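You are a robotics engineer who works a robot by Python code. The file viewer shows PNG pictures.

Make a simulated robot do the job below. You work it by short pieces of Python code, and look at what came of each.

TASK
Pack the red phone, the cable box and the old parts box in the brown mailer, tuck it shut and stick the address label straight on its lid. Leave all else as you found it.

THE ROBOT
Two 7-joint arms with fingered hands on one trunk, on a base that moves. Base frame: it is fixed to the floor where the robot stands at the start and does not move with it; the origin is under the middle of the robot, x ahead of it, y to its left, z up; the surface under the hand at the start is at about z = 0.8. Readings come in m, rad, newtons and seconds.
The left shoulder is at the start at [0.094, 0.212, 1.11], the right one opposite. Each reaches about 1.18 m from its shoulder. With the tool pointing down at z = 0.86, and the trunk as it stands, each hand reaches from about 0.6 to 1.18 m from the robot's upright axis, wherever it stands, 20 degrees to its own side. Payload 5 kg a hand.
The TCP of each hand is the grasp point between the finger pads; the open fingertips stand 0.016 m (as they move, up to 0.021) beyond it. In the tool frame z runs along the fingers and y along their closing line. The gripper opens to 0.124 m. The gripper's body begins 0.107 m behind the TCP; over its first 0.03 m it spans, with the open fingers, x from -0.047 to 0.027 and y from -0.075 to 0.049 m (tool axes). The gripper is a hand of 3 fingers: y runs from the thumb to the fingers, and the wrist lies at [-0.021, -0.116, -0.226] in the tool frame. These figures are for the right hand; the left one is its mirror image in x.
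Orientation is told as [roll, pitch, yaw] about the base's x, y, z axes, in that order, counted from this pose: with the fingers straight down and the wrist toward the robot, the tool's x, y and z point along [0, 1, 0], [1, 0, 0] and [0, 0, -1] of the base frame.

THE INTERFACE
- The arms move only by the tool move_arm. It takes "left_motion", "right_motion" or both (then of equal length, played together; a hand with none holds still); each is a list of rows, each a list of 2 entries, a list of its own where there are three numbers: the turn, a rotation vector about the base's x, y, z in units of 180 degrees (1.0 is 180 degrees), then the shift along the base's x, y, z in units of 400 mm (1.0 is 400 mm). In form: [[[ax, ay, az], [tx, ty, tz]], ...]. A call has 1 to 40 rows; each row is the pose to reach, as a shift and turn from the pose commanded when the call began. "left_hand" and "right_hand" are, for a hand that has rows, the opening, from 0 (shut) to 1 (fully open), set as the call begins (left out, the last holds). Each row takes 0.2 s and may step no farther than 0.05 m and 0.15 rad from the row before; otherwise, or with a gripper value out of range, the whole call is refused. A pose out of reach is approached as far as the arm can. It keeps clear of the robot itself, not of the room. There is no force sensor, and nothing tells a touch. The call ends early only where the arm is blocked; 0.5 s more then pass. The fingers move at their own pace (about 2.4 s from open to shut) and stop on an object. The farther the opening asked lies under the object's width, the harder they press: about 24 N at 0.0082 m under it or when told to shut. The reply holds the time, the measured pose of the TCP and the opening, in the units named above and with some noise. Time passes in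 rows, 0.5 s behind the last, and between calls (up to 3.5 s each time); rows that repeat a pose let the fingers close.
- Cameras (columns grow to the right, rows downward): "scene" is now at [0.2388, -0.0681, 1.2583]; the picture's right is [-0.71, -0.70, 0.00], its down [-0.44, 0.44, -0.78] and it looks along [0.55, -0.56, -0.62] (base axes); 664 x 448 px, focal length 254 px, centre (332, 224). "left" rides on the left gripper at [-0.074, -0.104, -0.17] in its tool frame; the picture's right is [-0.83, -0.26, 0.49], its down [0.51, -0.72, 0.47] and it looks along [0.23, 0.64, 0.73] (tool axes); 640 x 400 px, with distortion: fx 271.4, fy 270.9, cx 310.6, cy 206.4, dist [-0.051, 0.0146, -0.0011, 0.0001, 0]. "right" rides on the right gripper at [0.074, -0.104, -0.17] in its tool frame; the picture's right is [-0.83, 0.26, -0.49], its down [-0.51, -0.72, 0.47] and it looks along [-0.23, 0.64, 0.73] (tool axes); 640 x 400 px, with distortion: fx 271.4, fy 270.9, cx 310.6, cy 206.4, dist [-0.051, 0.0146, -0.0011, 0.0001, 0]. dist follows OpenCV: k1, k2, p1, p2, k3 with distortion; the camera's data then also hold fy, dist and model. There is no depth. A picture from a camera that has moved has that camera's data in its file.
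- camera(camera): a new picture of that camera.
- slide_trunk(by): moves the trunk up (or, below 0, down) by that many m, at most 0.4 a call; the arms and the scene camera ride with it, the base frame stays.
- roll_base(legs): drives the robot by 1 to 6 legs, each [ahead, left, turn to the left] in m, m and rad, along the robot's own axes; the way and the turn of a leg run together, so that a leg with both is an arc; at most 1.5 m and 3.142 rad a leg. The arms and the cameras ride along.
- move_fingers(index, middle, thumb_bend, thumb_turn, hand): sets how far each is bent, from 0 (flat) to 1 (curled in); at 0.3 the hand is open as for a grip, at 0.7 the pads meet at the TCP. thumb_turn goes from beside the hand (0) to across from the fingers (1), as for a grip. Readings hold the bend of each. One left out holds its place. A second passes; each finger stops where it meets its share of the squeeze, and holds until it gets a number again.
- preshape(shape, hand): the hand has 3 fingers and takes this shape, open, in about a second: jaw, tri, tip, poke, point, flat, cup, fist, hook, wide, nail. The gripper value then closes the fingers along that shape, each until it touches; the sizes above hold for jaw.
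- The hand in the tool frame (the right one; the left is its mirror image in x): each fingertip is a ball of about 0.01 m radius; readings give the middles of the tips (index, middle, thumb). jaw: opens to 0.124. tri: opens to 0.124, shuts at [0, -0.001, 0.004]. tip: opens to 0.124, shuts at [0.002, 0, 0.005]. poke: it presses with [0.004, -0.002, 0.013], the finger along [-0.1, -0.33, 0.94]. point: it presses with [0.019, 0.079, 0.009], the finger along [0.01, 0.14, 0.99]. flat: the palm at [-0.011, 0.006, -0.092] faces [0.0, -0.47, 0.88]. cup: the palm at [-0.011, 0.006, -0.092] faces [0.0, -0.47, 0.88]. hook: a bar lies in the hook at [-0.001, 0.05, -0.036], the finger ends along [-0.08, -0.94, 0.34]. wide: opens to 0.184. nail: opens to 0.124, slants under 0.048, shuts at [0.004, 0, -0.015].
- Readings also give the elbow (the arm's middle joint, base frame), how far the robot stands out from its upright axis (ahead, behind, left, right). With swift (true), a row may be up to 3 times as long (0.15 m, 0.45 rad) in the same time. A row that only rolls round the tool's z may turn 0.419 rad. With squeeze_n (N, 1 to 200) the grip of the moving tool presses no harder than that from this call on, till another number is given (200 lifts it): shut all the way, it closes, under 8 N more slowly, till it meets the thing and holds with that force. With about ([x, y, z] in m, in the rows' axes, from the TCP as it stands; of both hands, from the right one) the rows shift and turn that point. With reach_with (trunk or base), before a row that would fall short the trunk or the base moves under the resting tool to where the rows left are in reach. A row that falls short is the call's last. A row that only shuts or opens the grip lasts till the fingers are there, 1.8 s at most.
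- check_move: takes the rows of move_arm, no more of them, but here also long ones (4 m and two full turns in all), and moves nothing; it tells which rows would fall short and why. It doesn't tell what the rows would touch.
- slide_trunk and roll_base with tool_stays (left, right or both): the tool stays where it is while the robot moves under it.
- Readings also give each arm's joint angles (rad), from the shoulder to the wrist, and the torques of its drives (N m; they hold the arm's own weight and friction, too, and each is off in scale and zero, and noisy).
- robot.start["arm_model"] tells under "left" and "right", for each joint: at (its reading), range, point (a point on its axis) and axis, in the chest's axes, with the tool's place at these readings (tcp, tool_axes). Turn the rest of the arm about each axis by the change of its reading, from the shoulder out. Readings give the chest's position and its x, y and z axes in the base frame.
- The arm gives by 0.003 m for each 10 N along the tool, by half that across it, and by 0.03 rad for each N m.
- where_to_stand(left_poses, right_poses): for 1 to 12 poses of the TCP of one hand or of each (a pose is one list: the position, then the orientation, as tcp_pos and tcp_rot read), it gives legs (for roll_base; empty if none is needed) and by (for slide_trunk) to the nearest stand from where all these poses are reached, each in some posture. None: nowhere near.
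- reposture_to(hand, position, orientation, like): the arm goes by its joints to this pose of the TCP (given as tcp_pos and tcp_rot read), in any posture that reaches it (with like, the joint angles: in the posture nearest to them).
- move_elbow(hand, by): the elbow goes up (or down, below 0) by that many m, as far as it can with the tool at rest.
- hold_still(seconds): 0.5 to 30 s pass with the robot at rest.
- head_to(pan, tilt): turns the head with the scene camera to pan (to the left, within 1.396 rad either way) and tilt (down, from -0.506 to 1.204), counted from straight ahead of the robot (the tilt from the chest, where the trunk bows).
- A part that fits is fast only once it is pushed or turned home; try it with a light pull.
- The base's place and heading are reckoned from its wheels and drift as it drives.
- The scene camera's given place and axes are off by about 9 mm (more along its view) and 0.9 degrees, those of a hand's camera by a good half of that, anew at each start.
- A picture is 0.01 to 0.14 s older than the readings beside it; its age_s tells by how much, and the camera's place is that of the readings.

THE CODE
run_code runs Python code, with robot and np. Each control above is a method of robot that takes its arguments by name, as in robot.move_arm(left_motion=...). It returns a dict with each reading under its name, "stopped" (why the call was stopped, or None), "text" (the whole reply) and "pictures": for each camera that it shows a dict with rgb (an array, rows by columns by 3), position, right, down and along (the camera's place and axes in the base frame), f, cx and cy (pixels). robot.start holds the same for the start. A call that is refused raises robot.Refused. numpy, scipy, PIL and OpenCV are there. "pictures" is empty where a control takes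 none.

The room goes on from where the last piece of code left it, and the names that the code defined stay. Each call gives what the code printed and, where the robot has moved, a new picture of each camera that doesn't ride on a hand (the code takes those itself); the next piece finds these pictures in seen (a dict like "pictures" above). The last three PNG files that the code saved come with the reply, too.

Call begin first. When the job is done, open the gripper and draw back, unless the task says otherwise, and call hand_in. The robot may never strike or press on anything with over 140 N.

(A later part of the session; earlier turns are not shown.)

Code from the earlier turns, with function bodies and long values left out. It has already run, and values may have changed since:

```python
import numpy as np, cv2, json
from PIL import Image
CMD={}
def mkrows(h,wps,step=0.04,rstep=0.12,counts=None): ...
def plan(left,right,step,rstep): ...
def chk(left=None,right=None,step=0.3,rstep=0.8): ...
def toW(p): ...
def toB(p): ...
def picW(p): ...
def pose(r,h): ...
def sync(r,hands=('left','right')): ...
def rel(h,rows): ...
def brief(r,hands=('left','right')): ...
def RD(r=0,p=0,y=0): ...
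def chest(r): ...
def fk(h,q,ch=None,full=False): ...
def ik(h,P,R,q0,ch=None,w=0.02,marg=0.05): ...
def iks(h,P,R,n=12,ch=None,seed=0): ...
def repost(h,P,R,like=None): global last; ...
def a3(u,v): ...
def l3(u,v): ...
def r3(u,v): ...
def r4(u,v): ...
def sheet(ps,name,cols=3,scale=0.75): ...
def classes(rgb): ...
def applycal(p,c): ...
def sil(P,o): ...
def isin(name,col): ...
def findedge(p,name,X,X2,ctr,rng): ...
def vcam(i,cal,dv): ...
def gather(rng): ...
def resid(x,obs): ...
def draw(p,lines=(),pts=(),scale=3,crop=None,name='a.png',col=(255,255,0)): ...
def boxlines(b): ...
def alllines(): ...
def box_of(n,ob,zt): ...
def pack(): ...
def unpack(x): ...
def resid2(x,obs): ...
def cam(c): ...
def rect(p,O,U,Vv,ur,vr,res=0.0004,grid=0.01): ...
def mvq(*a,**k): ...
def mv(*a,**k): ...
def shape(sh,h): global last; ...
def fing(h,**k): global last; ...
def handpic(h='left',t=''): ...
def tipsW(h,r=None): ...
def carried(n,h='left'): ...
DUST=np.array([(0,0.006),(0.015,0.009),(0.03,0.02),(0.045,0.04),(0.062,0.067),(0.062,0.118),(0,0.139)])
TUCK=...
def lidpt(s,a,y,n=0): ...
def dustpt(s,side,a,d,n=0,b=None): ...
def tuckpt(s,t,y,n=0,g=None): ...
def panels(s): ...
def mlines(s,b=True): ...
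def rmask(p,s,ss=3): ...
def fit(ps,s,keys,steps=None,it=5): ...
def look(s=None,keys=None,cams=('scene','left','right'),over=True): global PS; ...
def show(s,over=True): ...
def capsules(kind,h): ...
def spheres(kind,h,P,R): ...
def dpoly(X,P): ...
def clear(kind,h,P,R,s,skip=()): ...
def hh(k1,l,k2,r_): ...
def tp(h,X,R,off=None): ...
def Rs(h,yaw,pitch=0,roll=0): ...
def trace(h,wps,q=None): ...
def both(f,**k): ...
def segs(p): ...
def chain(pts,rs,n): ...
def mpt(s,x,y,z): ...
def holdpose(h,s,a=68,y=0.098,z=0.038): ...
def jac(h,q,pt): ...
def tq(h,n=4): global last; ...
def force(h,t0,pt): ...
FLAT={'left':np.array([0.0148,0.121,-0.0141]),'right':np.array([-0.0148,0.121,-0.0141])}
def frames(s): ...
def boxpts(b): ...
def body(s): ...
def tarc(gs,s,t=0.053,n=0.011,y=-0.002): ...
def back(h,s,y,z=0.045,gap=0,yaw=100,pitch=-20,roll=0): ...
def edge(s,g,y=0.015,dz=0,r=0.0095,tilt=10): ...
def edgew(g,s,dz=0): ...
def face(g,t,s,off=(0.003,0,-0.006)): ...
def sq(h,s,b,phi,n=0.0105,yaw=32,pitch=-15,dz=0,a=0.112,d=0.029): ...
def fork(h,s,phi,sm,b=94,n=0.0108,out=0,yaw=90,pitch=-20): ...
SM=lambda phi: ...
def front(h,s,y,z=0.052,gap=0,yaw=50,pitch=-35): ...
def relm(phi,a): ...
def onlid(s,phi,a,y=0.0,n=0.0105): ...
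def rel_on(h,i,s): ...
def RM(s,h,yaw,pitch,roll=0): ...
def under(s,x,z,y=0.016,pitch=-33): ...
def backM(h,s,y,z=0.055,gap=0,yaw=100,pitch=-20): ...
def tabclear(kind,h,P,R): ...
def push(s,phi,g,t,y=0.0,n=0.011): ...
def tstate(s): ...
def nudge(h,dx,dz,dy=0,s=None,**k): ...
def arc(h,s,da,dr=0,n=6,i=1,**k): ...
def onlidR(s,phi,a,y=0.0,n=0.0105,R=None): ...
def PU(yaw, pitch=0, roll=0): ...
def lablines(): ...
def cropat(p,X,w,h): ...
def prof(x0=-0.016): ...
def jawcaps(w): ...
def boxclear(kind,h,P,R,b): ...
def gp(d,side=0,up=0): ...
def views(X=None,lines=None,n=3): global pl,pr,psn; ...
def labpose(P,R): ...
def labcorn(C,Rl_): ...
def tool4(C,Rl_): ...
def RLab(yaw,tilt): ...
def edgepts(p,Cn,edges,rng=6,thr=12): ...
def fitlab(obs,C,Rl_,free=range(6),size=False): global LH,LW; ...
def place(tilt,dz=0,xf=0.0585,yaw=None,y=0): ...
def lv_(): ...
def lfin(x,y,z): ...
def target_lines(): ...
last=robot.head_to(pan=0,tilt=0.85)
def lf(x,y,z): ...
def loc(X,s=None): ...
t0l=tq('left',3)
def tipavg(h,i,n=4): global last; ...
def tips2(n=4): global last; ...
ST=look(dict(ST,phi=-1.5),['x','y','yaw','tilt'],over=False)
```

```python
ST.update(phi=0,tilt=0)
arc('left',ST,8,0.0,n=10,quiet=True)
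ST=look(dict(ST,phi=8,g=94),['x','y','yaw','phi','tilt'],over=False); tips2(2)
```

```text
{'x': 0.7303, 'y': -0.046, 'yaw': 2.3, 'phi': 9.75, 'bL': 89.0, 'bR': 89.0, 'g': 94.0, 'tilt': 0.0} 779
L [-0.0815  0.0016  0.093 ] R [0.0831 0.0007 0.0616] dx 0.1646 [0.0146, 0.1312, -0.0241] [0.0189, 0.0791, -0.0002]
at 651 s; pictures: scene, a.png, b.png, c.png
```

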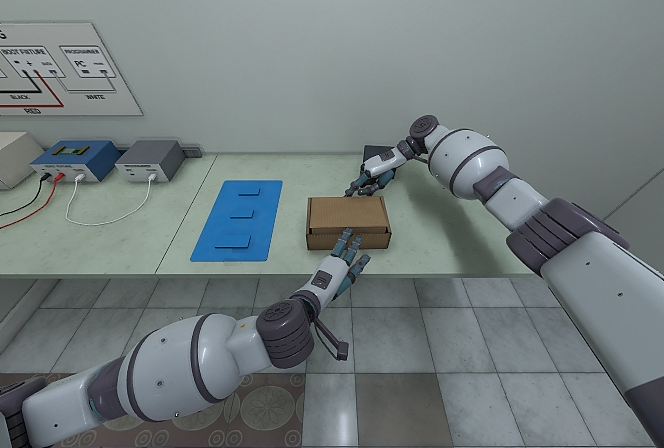

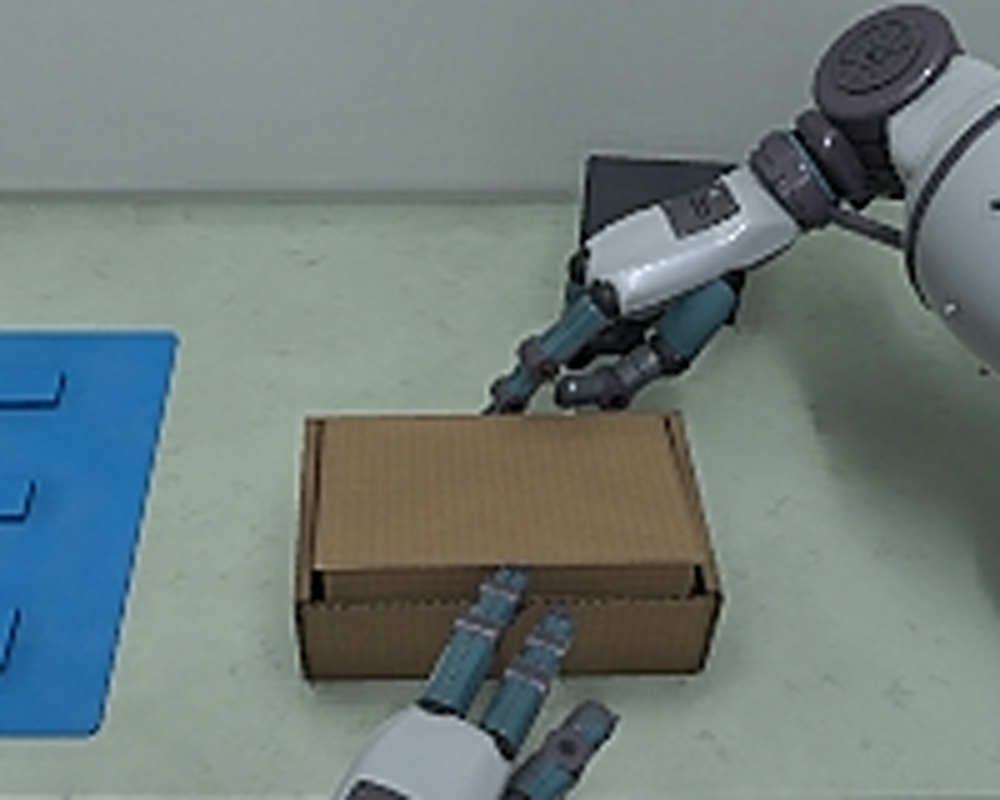

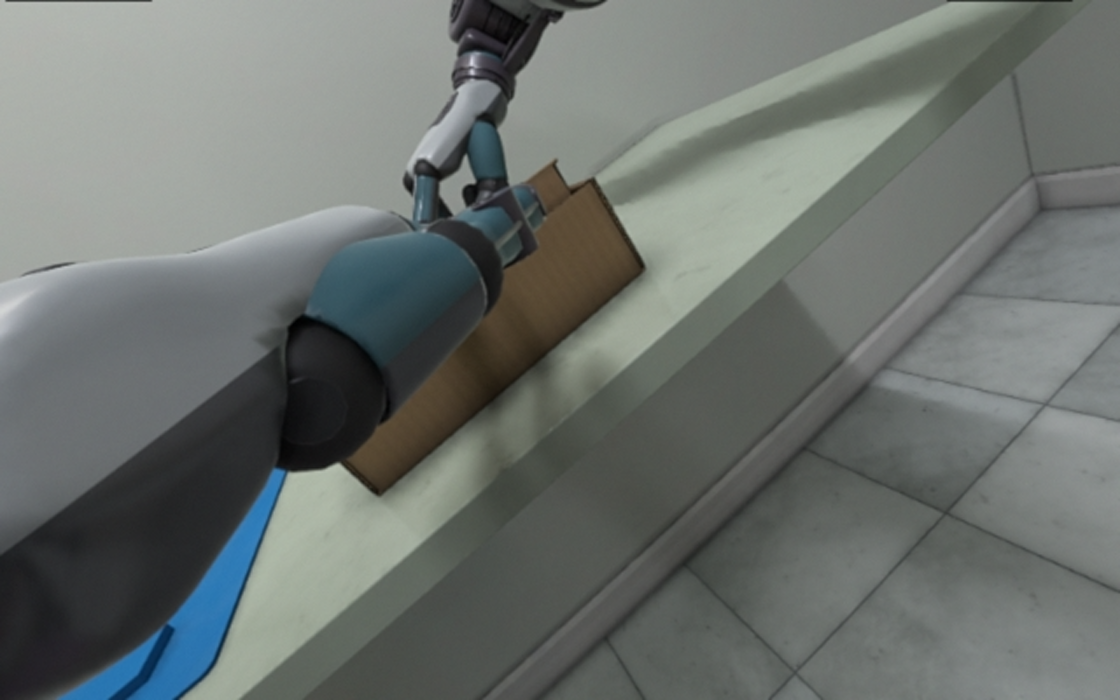

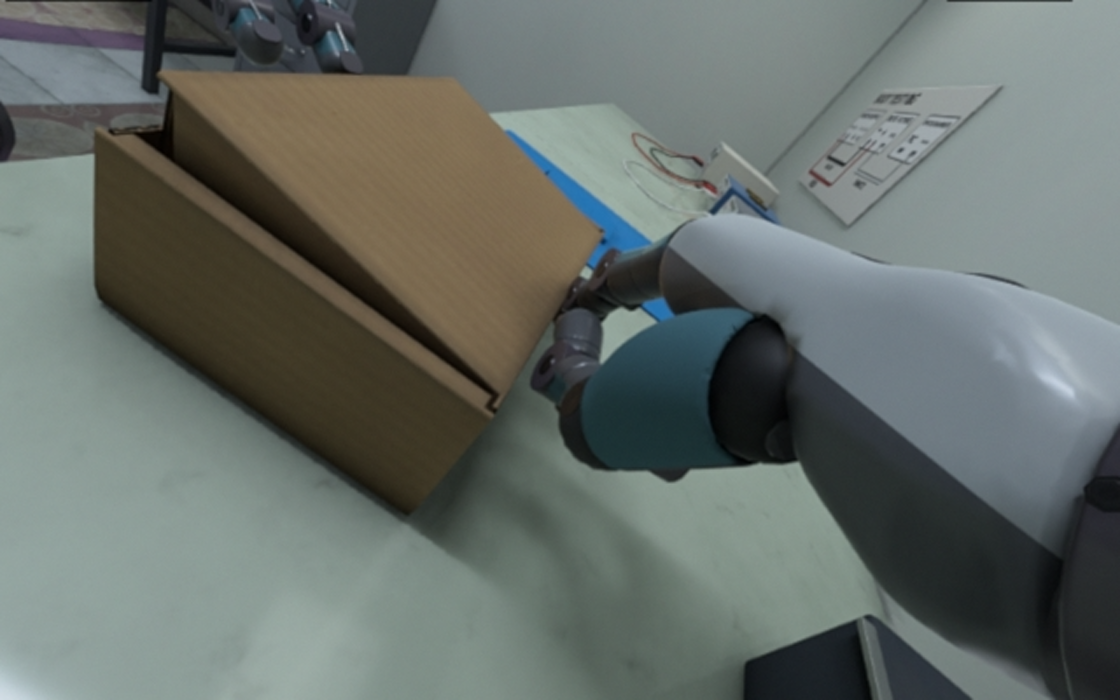

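```python
for k,(da,g) in enumerate([(9,99),(9,85),(8,82)]):
    ph=ST['phi']; arc('left',ST,da,-0.0007,n=9,quiet=True)
    ST=look(dict(ST,phi=ph+da,g=g),['x','y','yaw','phi','tilt'],over=False); tips2(1)
    if ST['tilt']>2.5 or ST['phi']<ph+da-4: break
    ST['tilt']=0
```

```text
{'x': 0.7298, 'y': -0.046, 'yaw': 1.6437, 'phi': 19.75, 'bL': 89.0, 'bR': 89.0, 'g': 99.0, 'tilt': 0.0} 1268
L [-0.0742  0.0014  0.1182] R [ 0.0836 -0.0008  0.0611] dx 0.1578 [0.0146, 0.1312, -0.0241] [0.0191, 0.0765, -0.0002]
{'x': 0.729, 'y': -0.0465, 'yaw': 2.0187, 'phi': 28.5, 'bL': 89.0, 'bR': 89.0, 'g': 85.0, 'tilt': 0.0} 1708
L [-0.0632  0.002   0.1414] R [0.0829 0.0004 0.0603] dx 0.1461 [0.0148, 0.1315, -0.0259] [0.0196, 0.0777, 0.0008]
{'x': 0.7285, 'y': -0.0465, 'yaw': 2.1125, 'phi': 38.5, 'bL': 89.0, 'bR': 89.0, 'g': 82.0, 'tilt': 0.0} 2130
L [-0.0516  0.0023  0.1602] R [ 0.0842 -0.0002  0.0606] dx 0.1358 [0.0152, 0.1317, -0.0259] [0.0186, 0.0772, 0.0004]
at 660 s; pictures: scene, a.png, b.png, c.png
```

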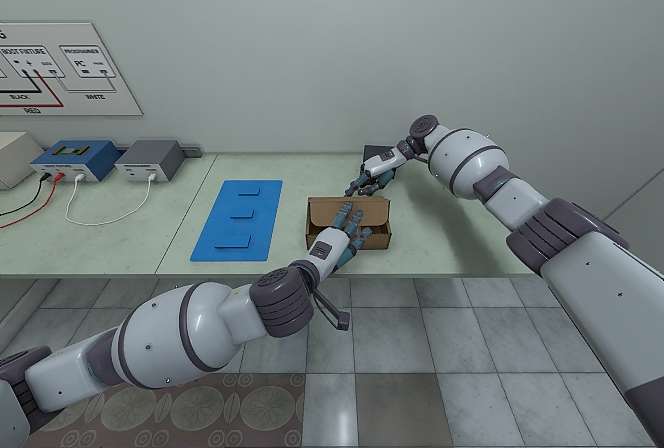

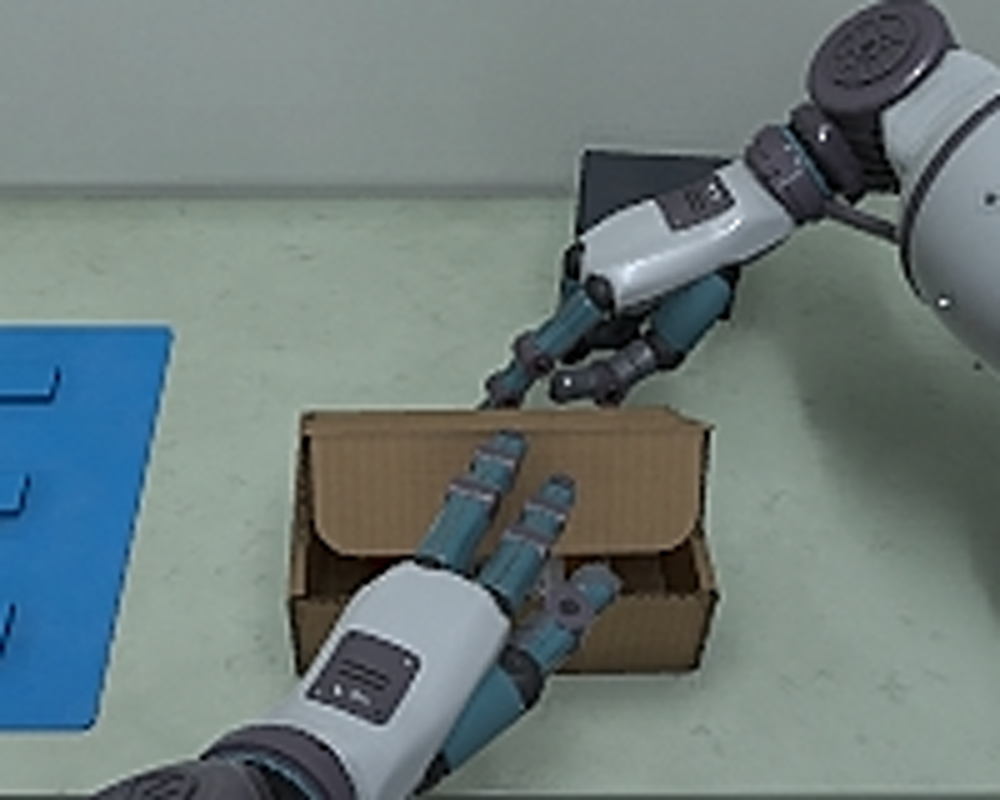

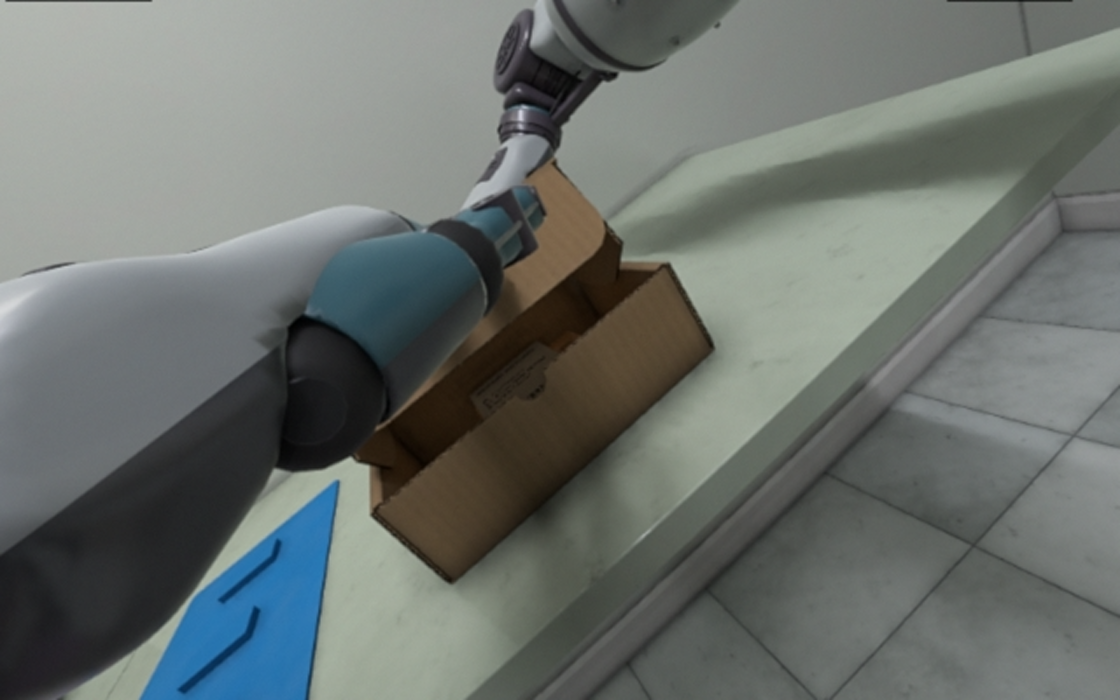

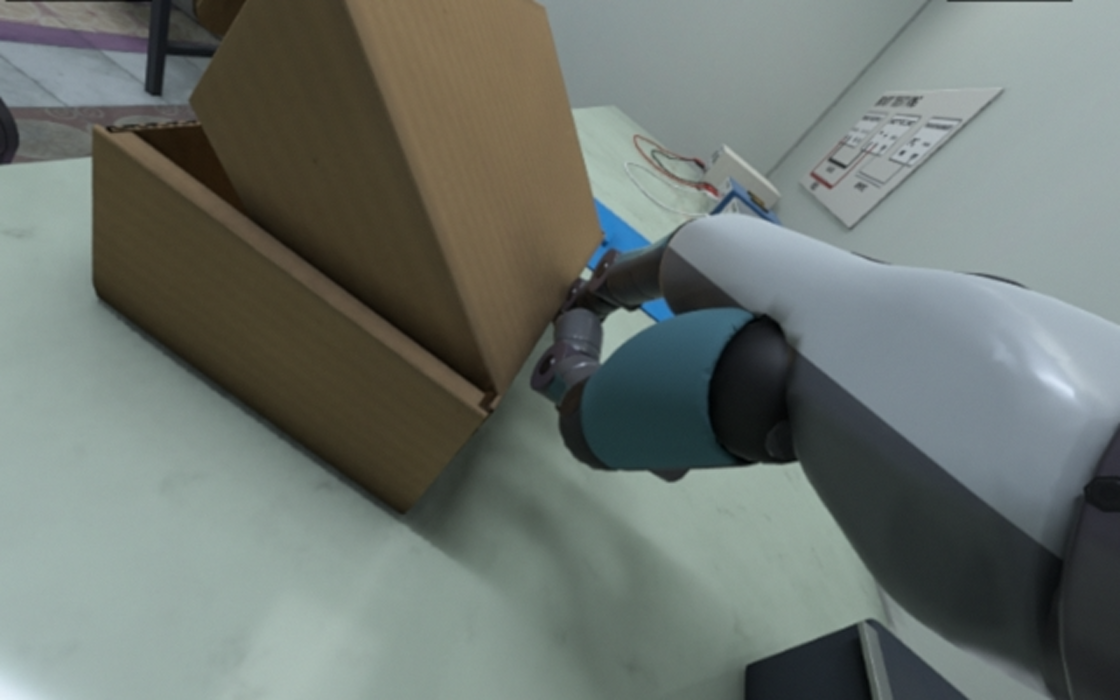

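```python
P,R=CMD['left']; C,ex,ey,ez,H,es,en=frames(ST)
mv(left=(P+es*0.015,R),step=0.003,quiet=True)
S0=dict(ST)
mv(left=[lf(-0.12,0.03,0.17),lf(-0.10,0.05,0.175)],step=0.015,quiet=True)
ST=look(dict(ST,x=0.725,phi=36,g=82),['x','y','yaw','phi','g'])
im=PS['left']['rgb'].astype(float); im=(255*(im/255)**0.6).astype(np.uint8); pb=dict(PS['left'],rgb=im)
draw(pb,[],[],scale=6,crop=cropat(pb,mpt(ST,0,0,0.05),180,130),name='a.png')
```

```text
{'x': 0.724, 'y': -0.0455, 'yaw': 0.1437, 'phi': 35.5, 'bL': 89.0, 'bR': 89.0, 'g': 92.0, 'tilt': 0.0} 1471
at 663 s; pictures: scene, b.png, c.png, a.png
```

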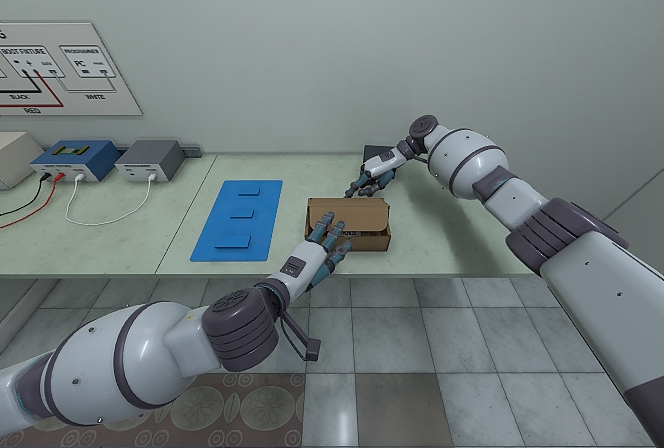

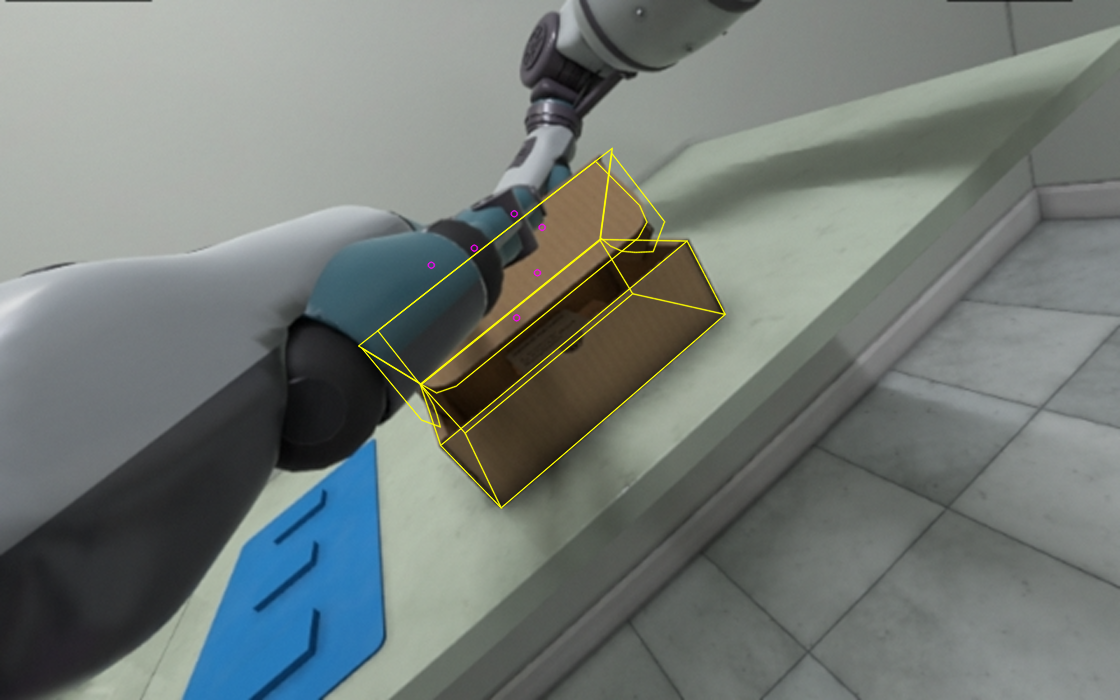

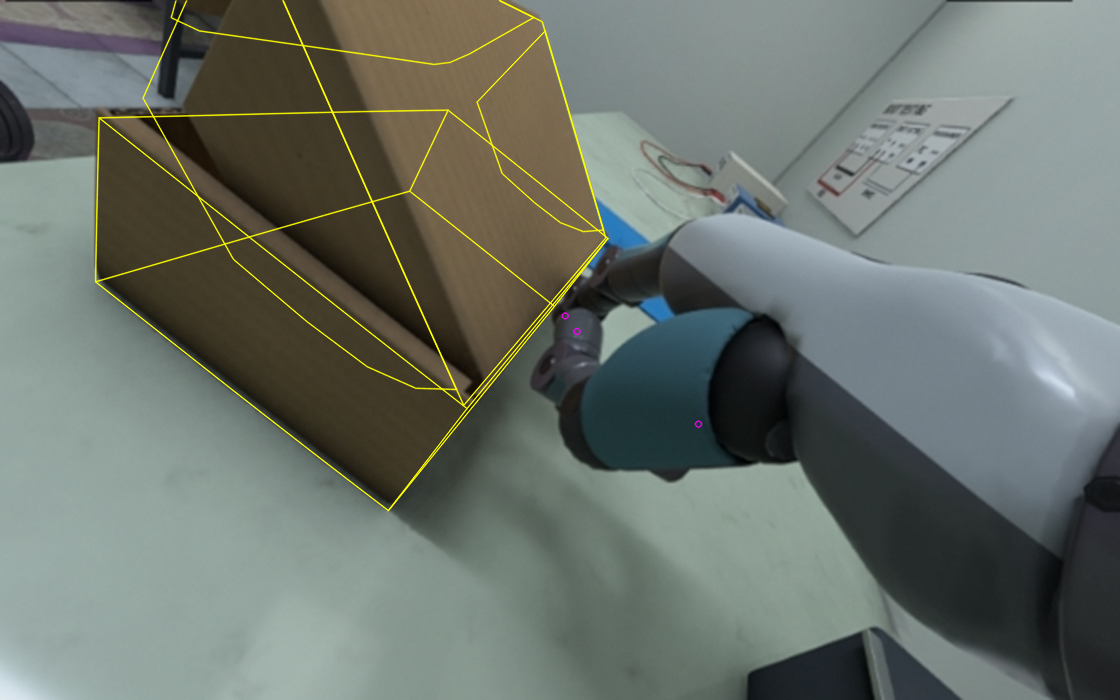

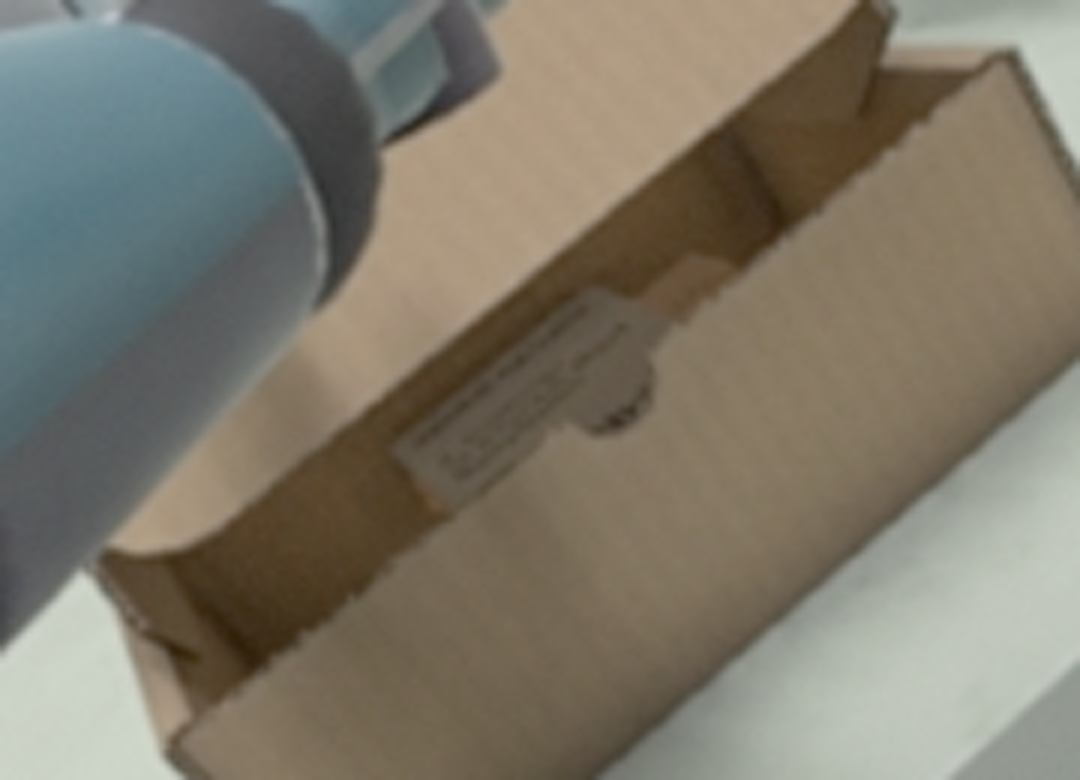

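```python
LW=0.105; LBW,LBH=0.116,0.0765
def labcorn(C,Rl_): return np.array([C+Rl_@np.array([a*LBW/2,b*LBH/2,0]) for a,b in((-1,-1),(1,-1),(1,1),(-1,1),(-1,-1))])
def place(tilt,dz=0,xf=0.0585,yaw=None,y=0):
    Rl_=RLab(ST['yaw'] if yaw is None else yaw,tilt); F_=mpt(ST,xf,y,0.0725+dz); return tool4(F_-Rl_[:,0]*LBW/2,Rl_)
ST=look(dict(ST,x=0.725,y=-0.0465,yaw=1.5,phi=38,g=82),['x','y','yaw','phi','g'])
print(DUST.round(4).tolist(),TUCK.round(4).tolist())
print('exit angles',np.degrees(np.arctan2(DUST[:,0],DUST[:,1])).round(1))
def gam(p,g=0.55): return dict(p,rgb=(255*(p['rgb']/255.)**g).astype(np.uint8))
C,ex,ey,ez,H,es,en=frames(ST)
Image.fromarray(np.vstack([rect(gam(PS[c]),C+ez*0.0445,-ey,ex,(-0.12,0.12),(-0.075,0.085),res=0.00028) for c in('left','scene')])).save('a.png')
```

```text
{'x': 0.7238, 'y': -0.0455, 'yaw': -0.1875, 'phi': 36.5, 'bL': 89.0, 'bR': 89.0, 'g': 89.5, 'tilt': 0.0} 423
[[0.0, 0.006], [0.015, 0.009], [0.03, 0.02], [0.045, 0.04], [0.062, 0.067], [0.062, 0.118], [0.0, 0.139]] [[-0.1, 0.0], [-0.1, 0.048], [-0.095, 0.061], [-0.082, 0.066], [0.082, 0.066], [0.095, 0.061], [0.1, 0.048], [0.1, 0.0]]
exit angles [ 0.  59.  56.3 48.4 42.8 27.7  0. ]
at 663 s; pictures: b.png, c.png, a.png
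```

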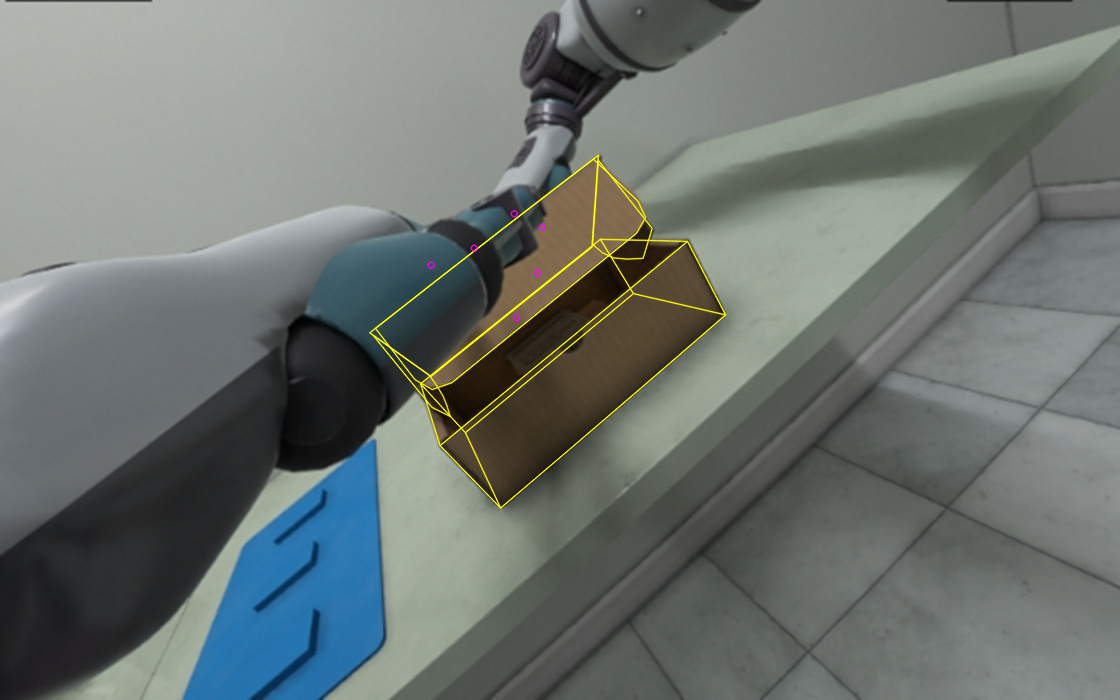

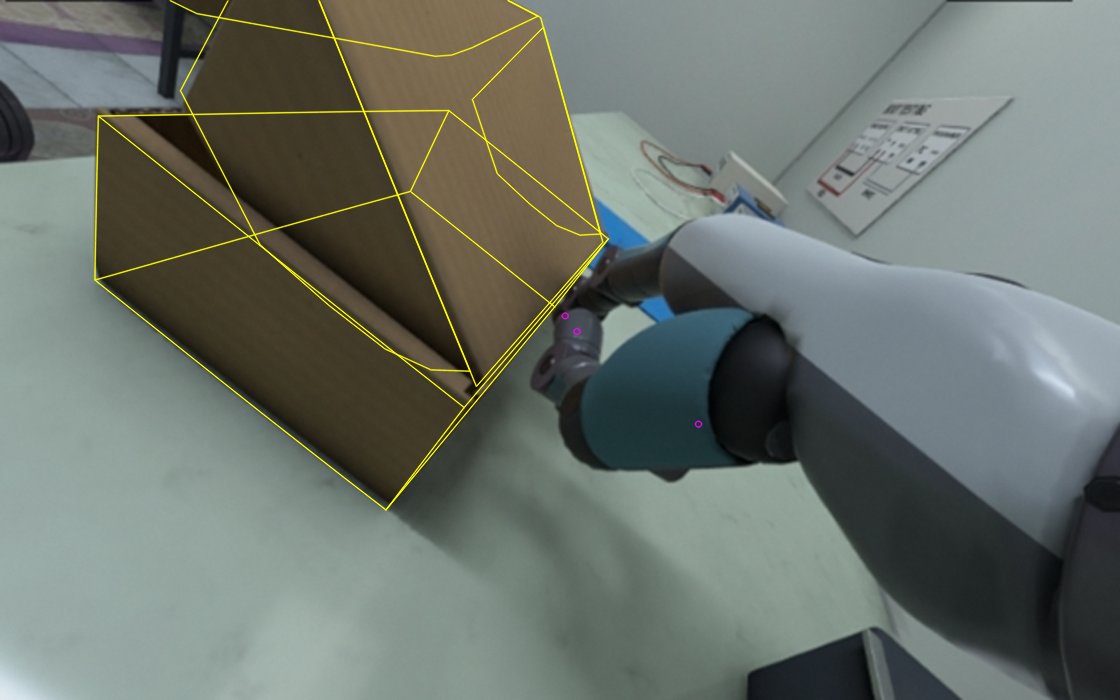

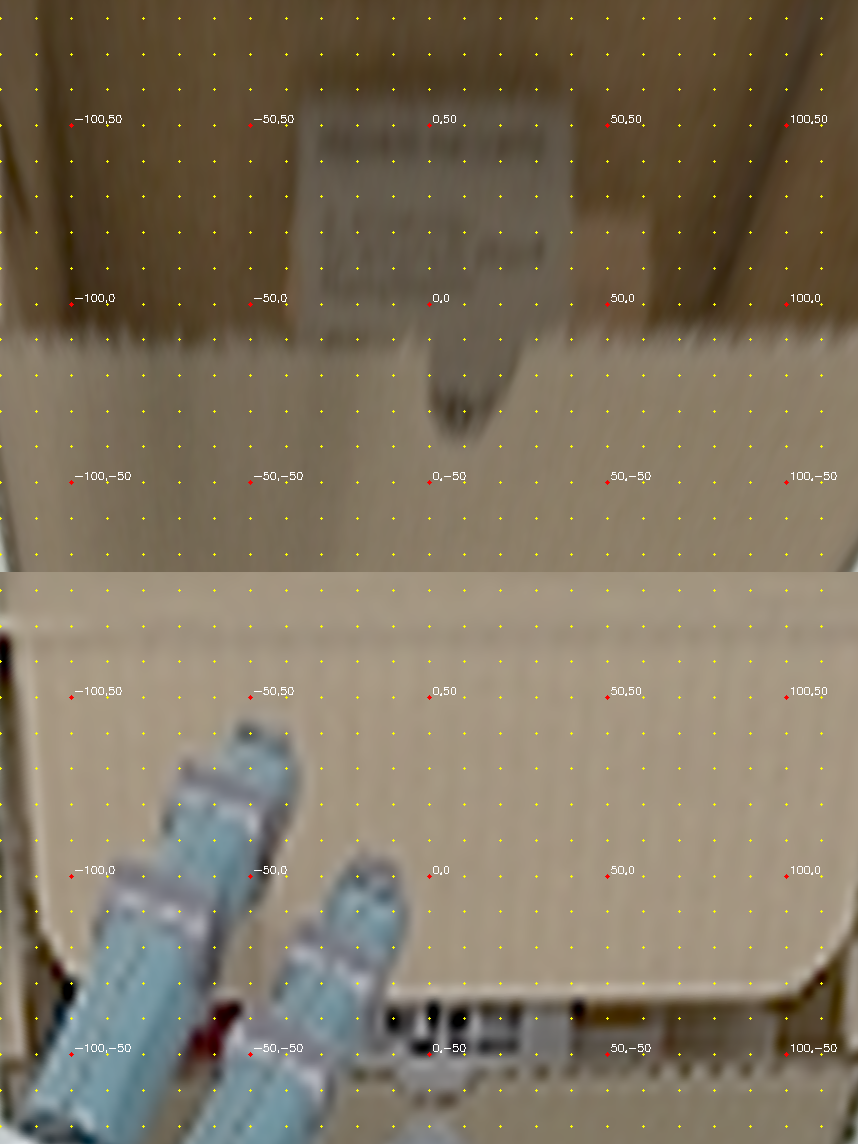

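```python
S0=dict(ST,yaw=0.5,g=87)
RPL=RM(S0,'left',28,-28); RPR=RM(S0,'right',35,-28)
FLAT['right']=np.array([-0.015,0.131,-0.024])
def lf(x,y,z): return tp('left',mpt(S0,x,y,z),RPL,FLAT['left'])
def rf(x,y,z): return tp('right',mpt(S0,x,y,z),RPR,FLAT['right'])
hr=rf(-0.062,-0.06,0.0805)
print(clear('flat','right',*hr,S0)); trace('right',[hr],np.array([0.8,1.0,-1.0,2.3,0,-0.8,0.9]))
for w,ph in [(lf(-0.12,0.055,0.090),36.5),(lf(-0.068,0.055,0.090),36.5),(lf(-0.04,0.05,0.15),57),(lf(0.005,0.04,0.165),60),(lf(0.066,0.03,0.18),92)]:
    print(ph,clear('flat','left',*w,dict(S0,phi=ph)),hh('flat',w,'flat',hr)); trace('left',[w])
```

```text
{'T': (9, 'mid1'), 'wF': (0, 'mid1')}
right [ 0.68  1.12 -0.91  2.21 -0.05 -0.42  1.  ] marg 0.31 0.0 0.0
36.5 {} (60, 'idx2', 'th2')
left [ 0.74  0.93 -1.14  2.37 -0.33 -0.88  1.15] marg 0.14 0.0 0.0
36.5 {'T': (2, 'mid1'), 'wF': (8, 'mid2')} (52, 'th2', 'th2')
left [ 0.82  0.9  -1.12  2.28 -0.23 -0.83  1.11] marg 0.23 0.0 0.0
57 {'T': (-7, 'mid1')} (78, 'th2', 'th2')
left [ 0.94  0.89 -1.09  2.33 -0.05 -0.9   1.04] marg 0.19 0.0 0.0
60 {'lid': (1, 'mid2'), 'T': (-12, 'mid0')} (83, 'th2', 'idx2')
left [ 1.02  0.84 -1.08  2.25  0.04 -0.9   0.99] marg 0.26 0.0 0.0
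92 {'lid': (0, 'mid2'), 'T': (18, 'mid0')} (99, 'th1', 'idx2')
left [ 1.12  0.78 -1.08  2.13  0.15 -0.87  0.93] marg 0.38 0.0 0.0
at 663 s; pictures: none, as the robot has not moved
```

```python
RPL=RM(S0,'left',28,-32); RPR=RM(S0,'right',28,-32)
mv(right=backM('right',S0,0.0,0.060,0.012,102,-15),step=0.01,quiet=True)
wr=[backM('right',S0,-0.03,0.17,0.03,98,-15),tp('right',mpt(S0,0.05,-0.19,0.20),Rs('right',75,-15)),tp('right',mpt(S0,-0.10,-0.18,0.16),Rs('right',45,-25))]
for w in wr: print(clear('point','right',*w,S0),hh('flat',CMD['left'],'point',w))
mv(right=wr,left=[CMD['left'],lf(-0.12,0.07,0.14),lf(-0.125,0.06,0.10)],step=0.035)
shape('flat','right'); last=robot.hold_still(seconds=1.0); print(last['right_fingertips'])
FLAT['right']=np.array(last['right_fingertips'][1])
wr=[rf(-0.125,-0.09,0.11),rf(-0.11,-0.07,0.088),rf(-0.063,-0.06,0.087)]
for w in wr: print(clear('flat','right',*w,S0),hh('flat',CMD['left'],'flat',w))
chk(right=wr)
```

```text
{} (205, 'mid2', 'idx2')
{} (255, 'idx2', 'idx2')
{} (185, 'idx2', 'idx2')
left pos [0.5044 0.0481 0.8084] rpy [ -0.2 -31.7 -27.2] w 0.0 err [ 0.0003  0.0023 -0.0016] rerr [-0.   0.3  0.2] j [0.682, 0.935, -1.112, 2.356, -0.456, -0.819, 1.218] elb [0.1557 0.5736 0.9723]
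right pos [ 0.5894 -0.2902  0.9264] rpy [  0.2 -25.1  45. ] w 0.1188 err [ 0.0006 -0.0004 -0.0006] rerr [0.2 0.1 0.1] j [0.965, 1.499, -0.956, 2.169, 1.662, -0.197, -0.421] elb [ 0.1171 -0.6891  1.2274]
t 667.6 stopped None
[[0.0162, 0.1185, -0.03], [-0.0148, 0.1309, -0.0239], [0.0507, 0.069, -0.0583]]
{} (75, 'th2', 'th2')
{'T': (20, 'mid2')} (57, 'th2', 'th2')
{'T': (5, 'mid1'), 'wF': (5, 'mid1')} (53, 'idx2', 'th2')
every row is in reach
right fingertips at the last pose, as now bent (base frame): [[0.363, -0.822, 0.886], [0.383, -0.848, 0.887], [0.299, -0.801, 0.883]]
at 670 s; pictures: scene
```

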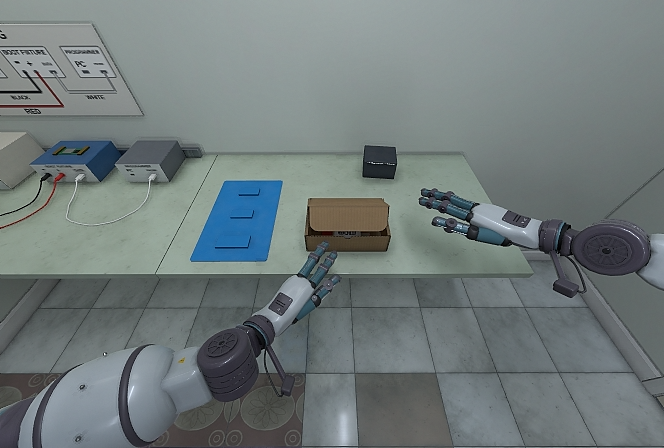

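```python
mv(right=wr[:2],left=[lf(-0.125,0.06,0.095),lf(-0.115,0.055,0.088)],step=0.02,rstep=0.06)
mv(right=wr[2],left=lf(-0.066,0.055,0.088),step=0.008,quiet=True)
t0r=tq('right',3)
mv(right=rf(-0.063,-0.06,0.0765),step=0.002,quiet=True)
F=force('right',t0r,tipsW('right')[1]); print(loc(tipsW('right')[1]),last['right_fingertips'][1])
ST=look(dict(ST,g=87),['x','y','yaw','phi'],over=False)
```

```text
left pos [0.5133 0.041  0.7959] rpy [ -0.2 -31.9 -27.2] w 0.0 err [-0.0009  0.0001 -0.0021] rerr [-0.1  0.2  0.2] j [0.702, 0.913, -1.126, 2.318, -0.464, -0.806, 1.227] elb [0.1613 0.5655 0.9653]
right pos [ 0.519  -0.1506  0.7977] rpy [ -0.3 -31.7  28.8] w 0.1188 err [-0.0019 -0.0002 -0.0007] rerr [-0.4  0.1  0.1] j [0.19, 0.915, -0.466, 2.307, -0.101, -0.483, 0.784] elb [ 0.0265 -0.5886  0.9638]
t 672.6 stopped None
dtau [-2.2 -0.1 -1.7 -2.7  0.2 -0.5  0. ] F [-2.5 -2.6 -0.7]
[-0.0635 -0.0607  0.081 ] [-0.015, 0.1312, -0.0232]
{'x': 0.724, 'y': -0.0452, 'yaw': 0.1875, 'phi': 35.5, 'bL': 89.0, 'bR': 89.0, 'g': 87.0, 'tilt': 0.0} 378
at 680 s; pictures: scene, a.png, b.png, c.png
```

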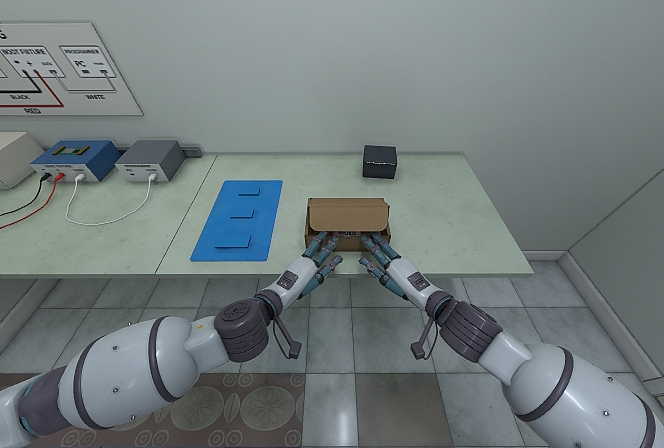

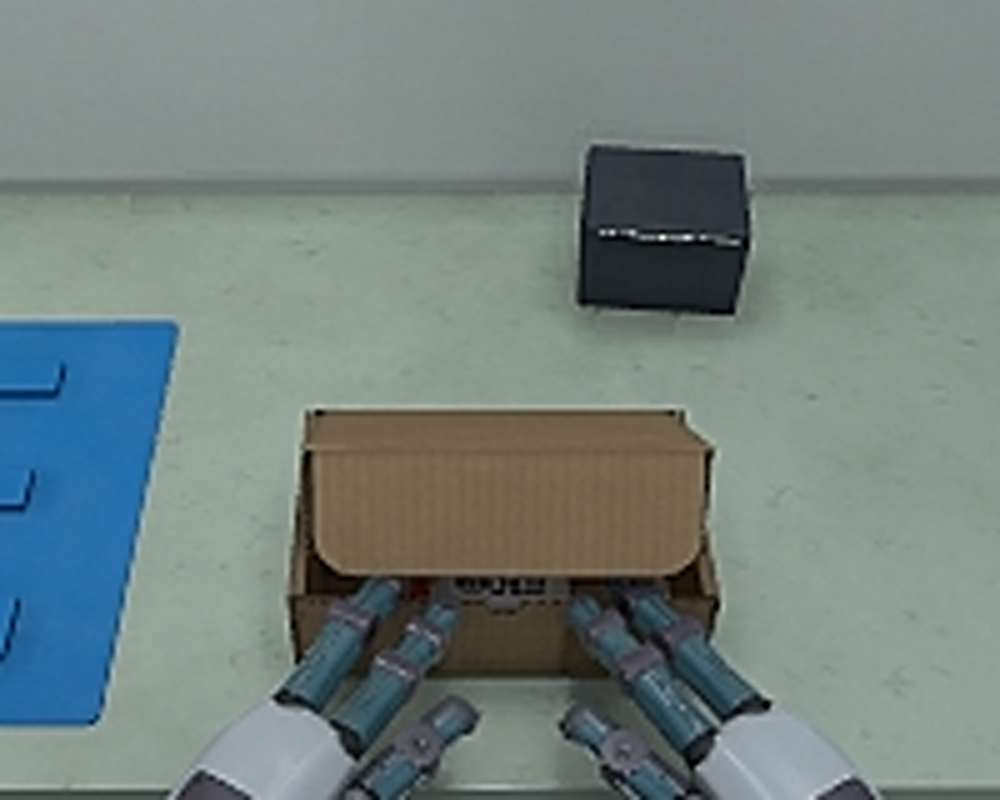

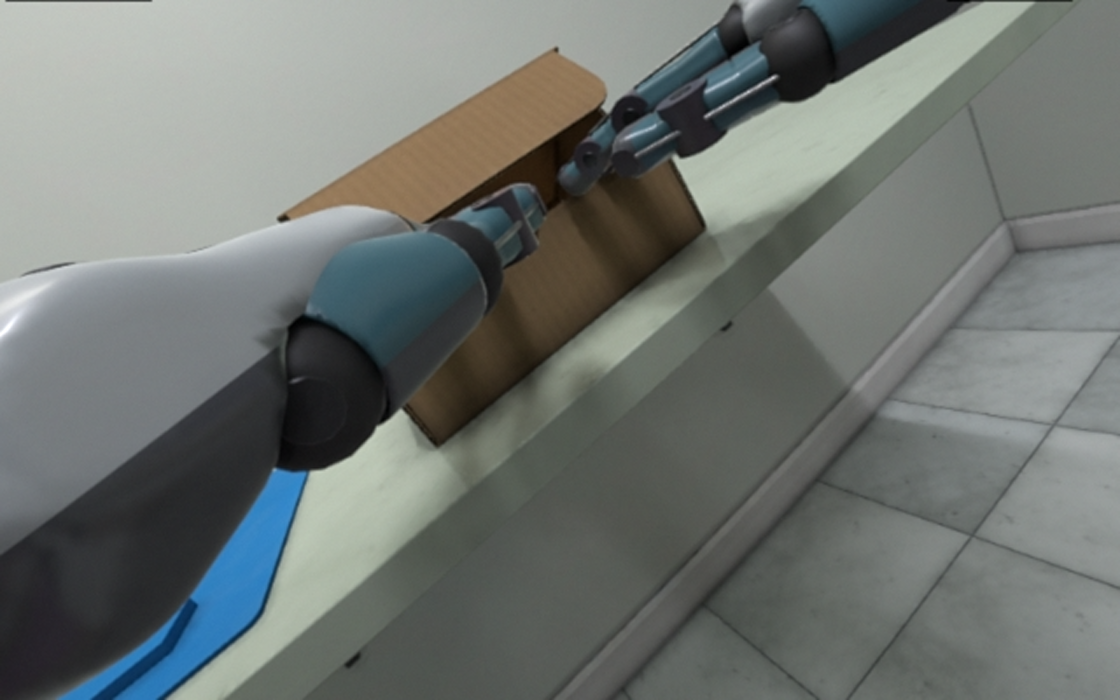

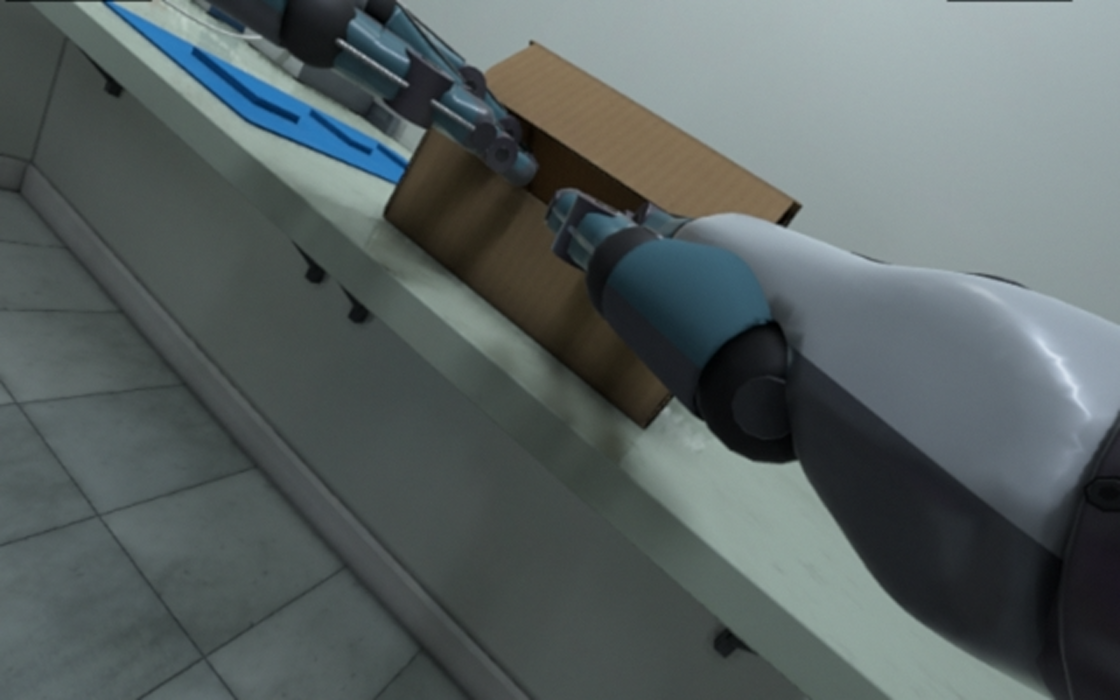

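```python
mv(right=rf(-0.063,-0.06,0.0745),step=0.002,quiet=True)
mv(left=[lf(-0.066,0.05,0.10),lf(-0.056,0.04,0.13),lf(-0.04,0.035,0.15)],step=0.007,quiet=True)
ST=look(dict(ST,phi=58,g=84),['x','y','yaw','phi','g','bL','bR'])
```

```text
{'x': 0.7225, 'y': -0.0452, 'yaw': 0.4688, 'phi': 55.0, 'bL': 89.0, 'bR': 87.75, 'g': 74.0, 'tilt': 0.0} 473
at 683 s; pictures: scene, a.png, b.png, c.png
```

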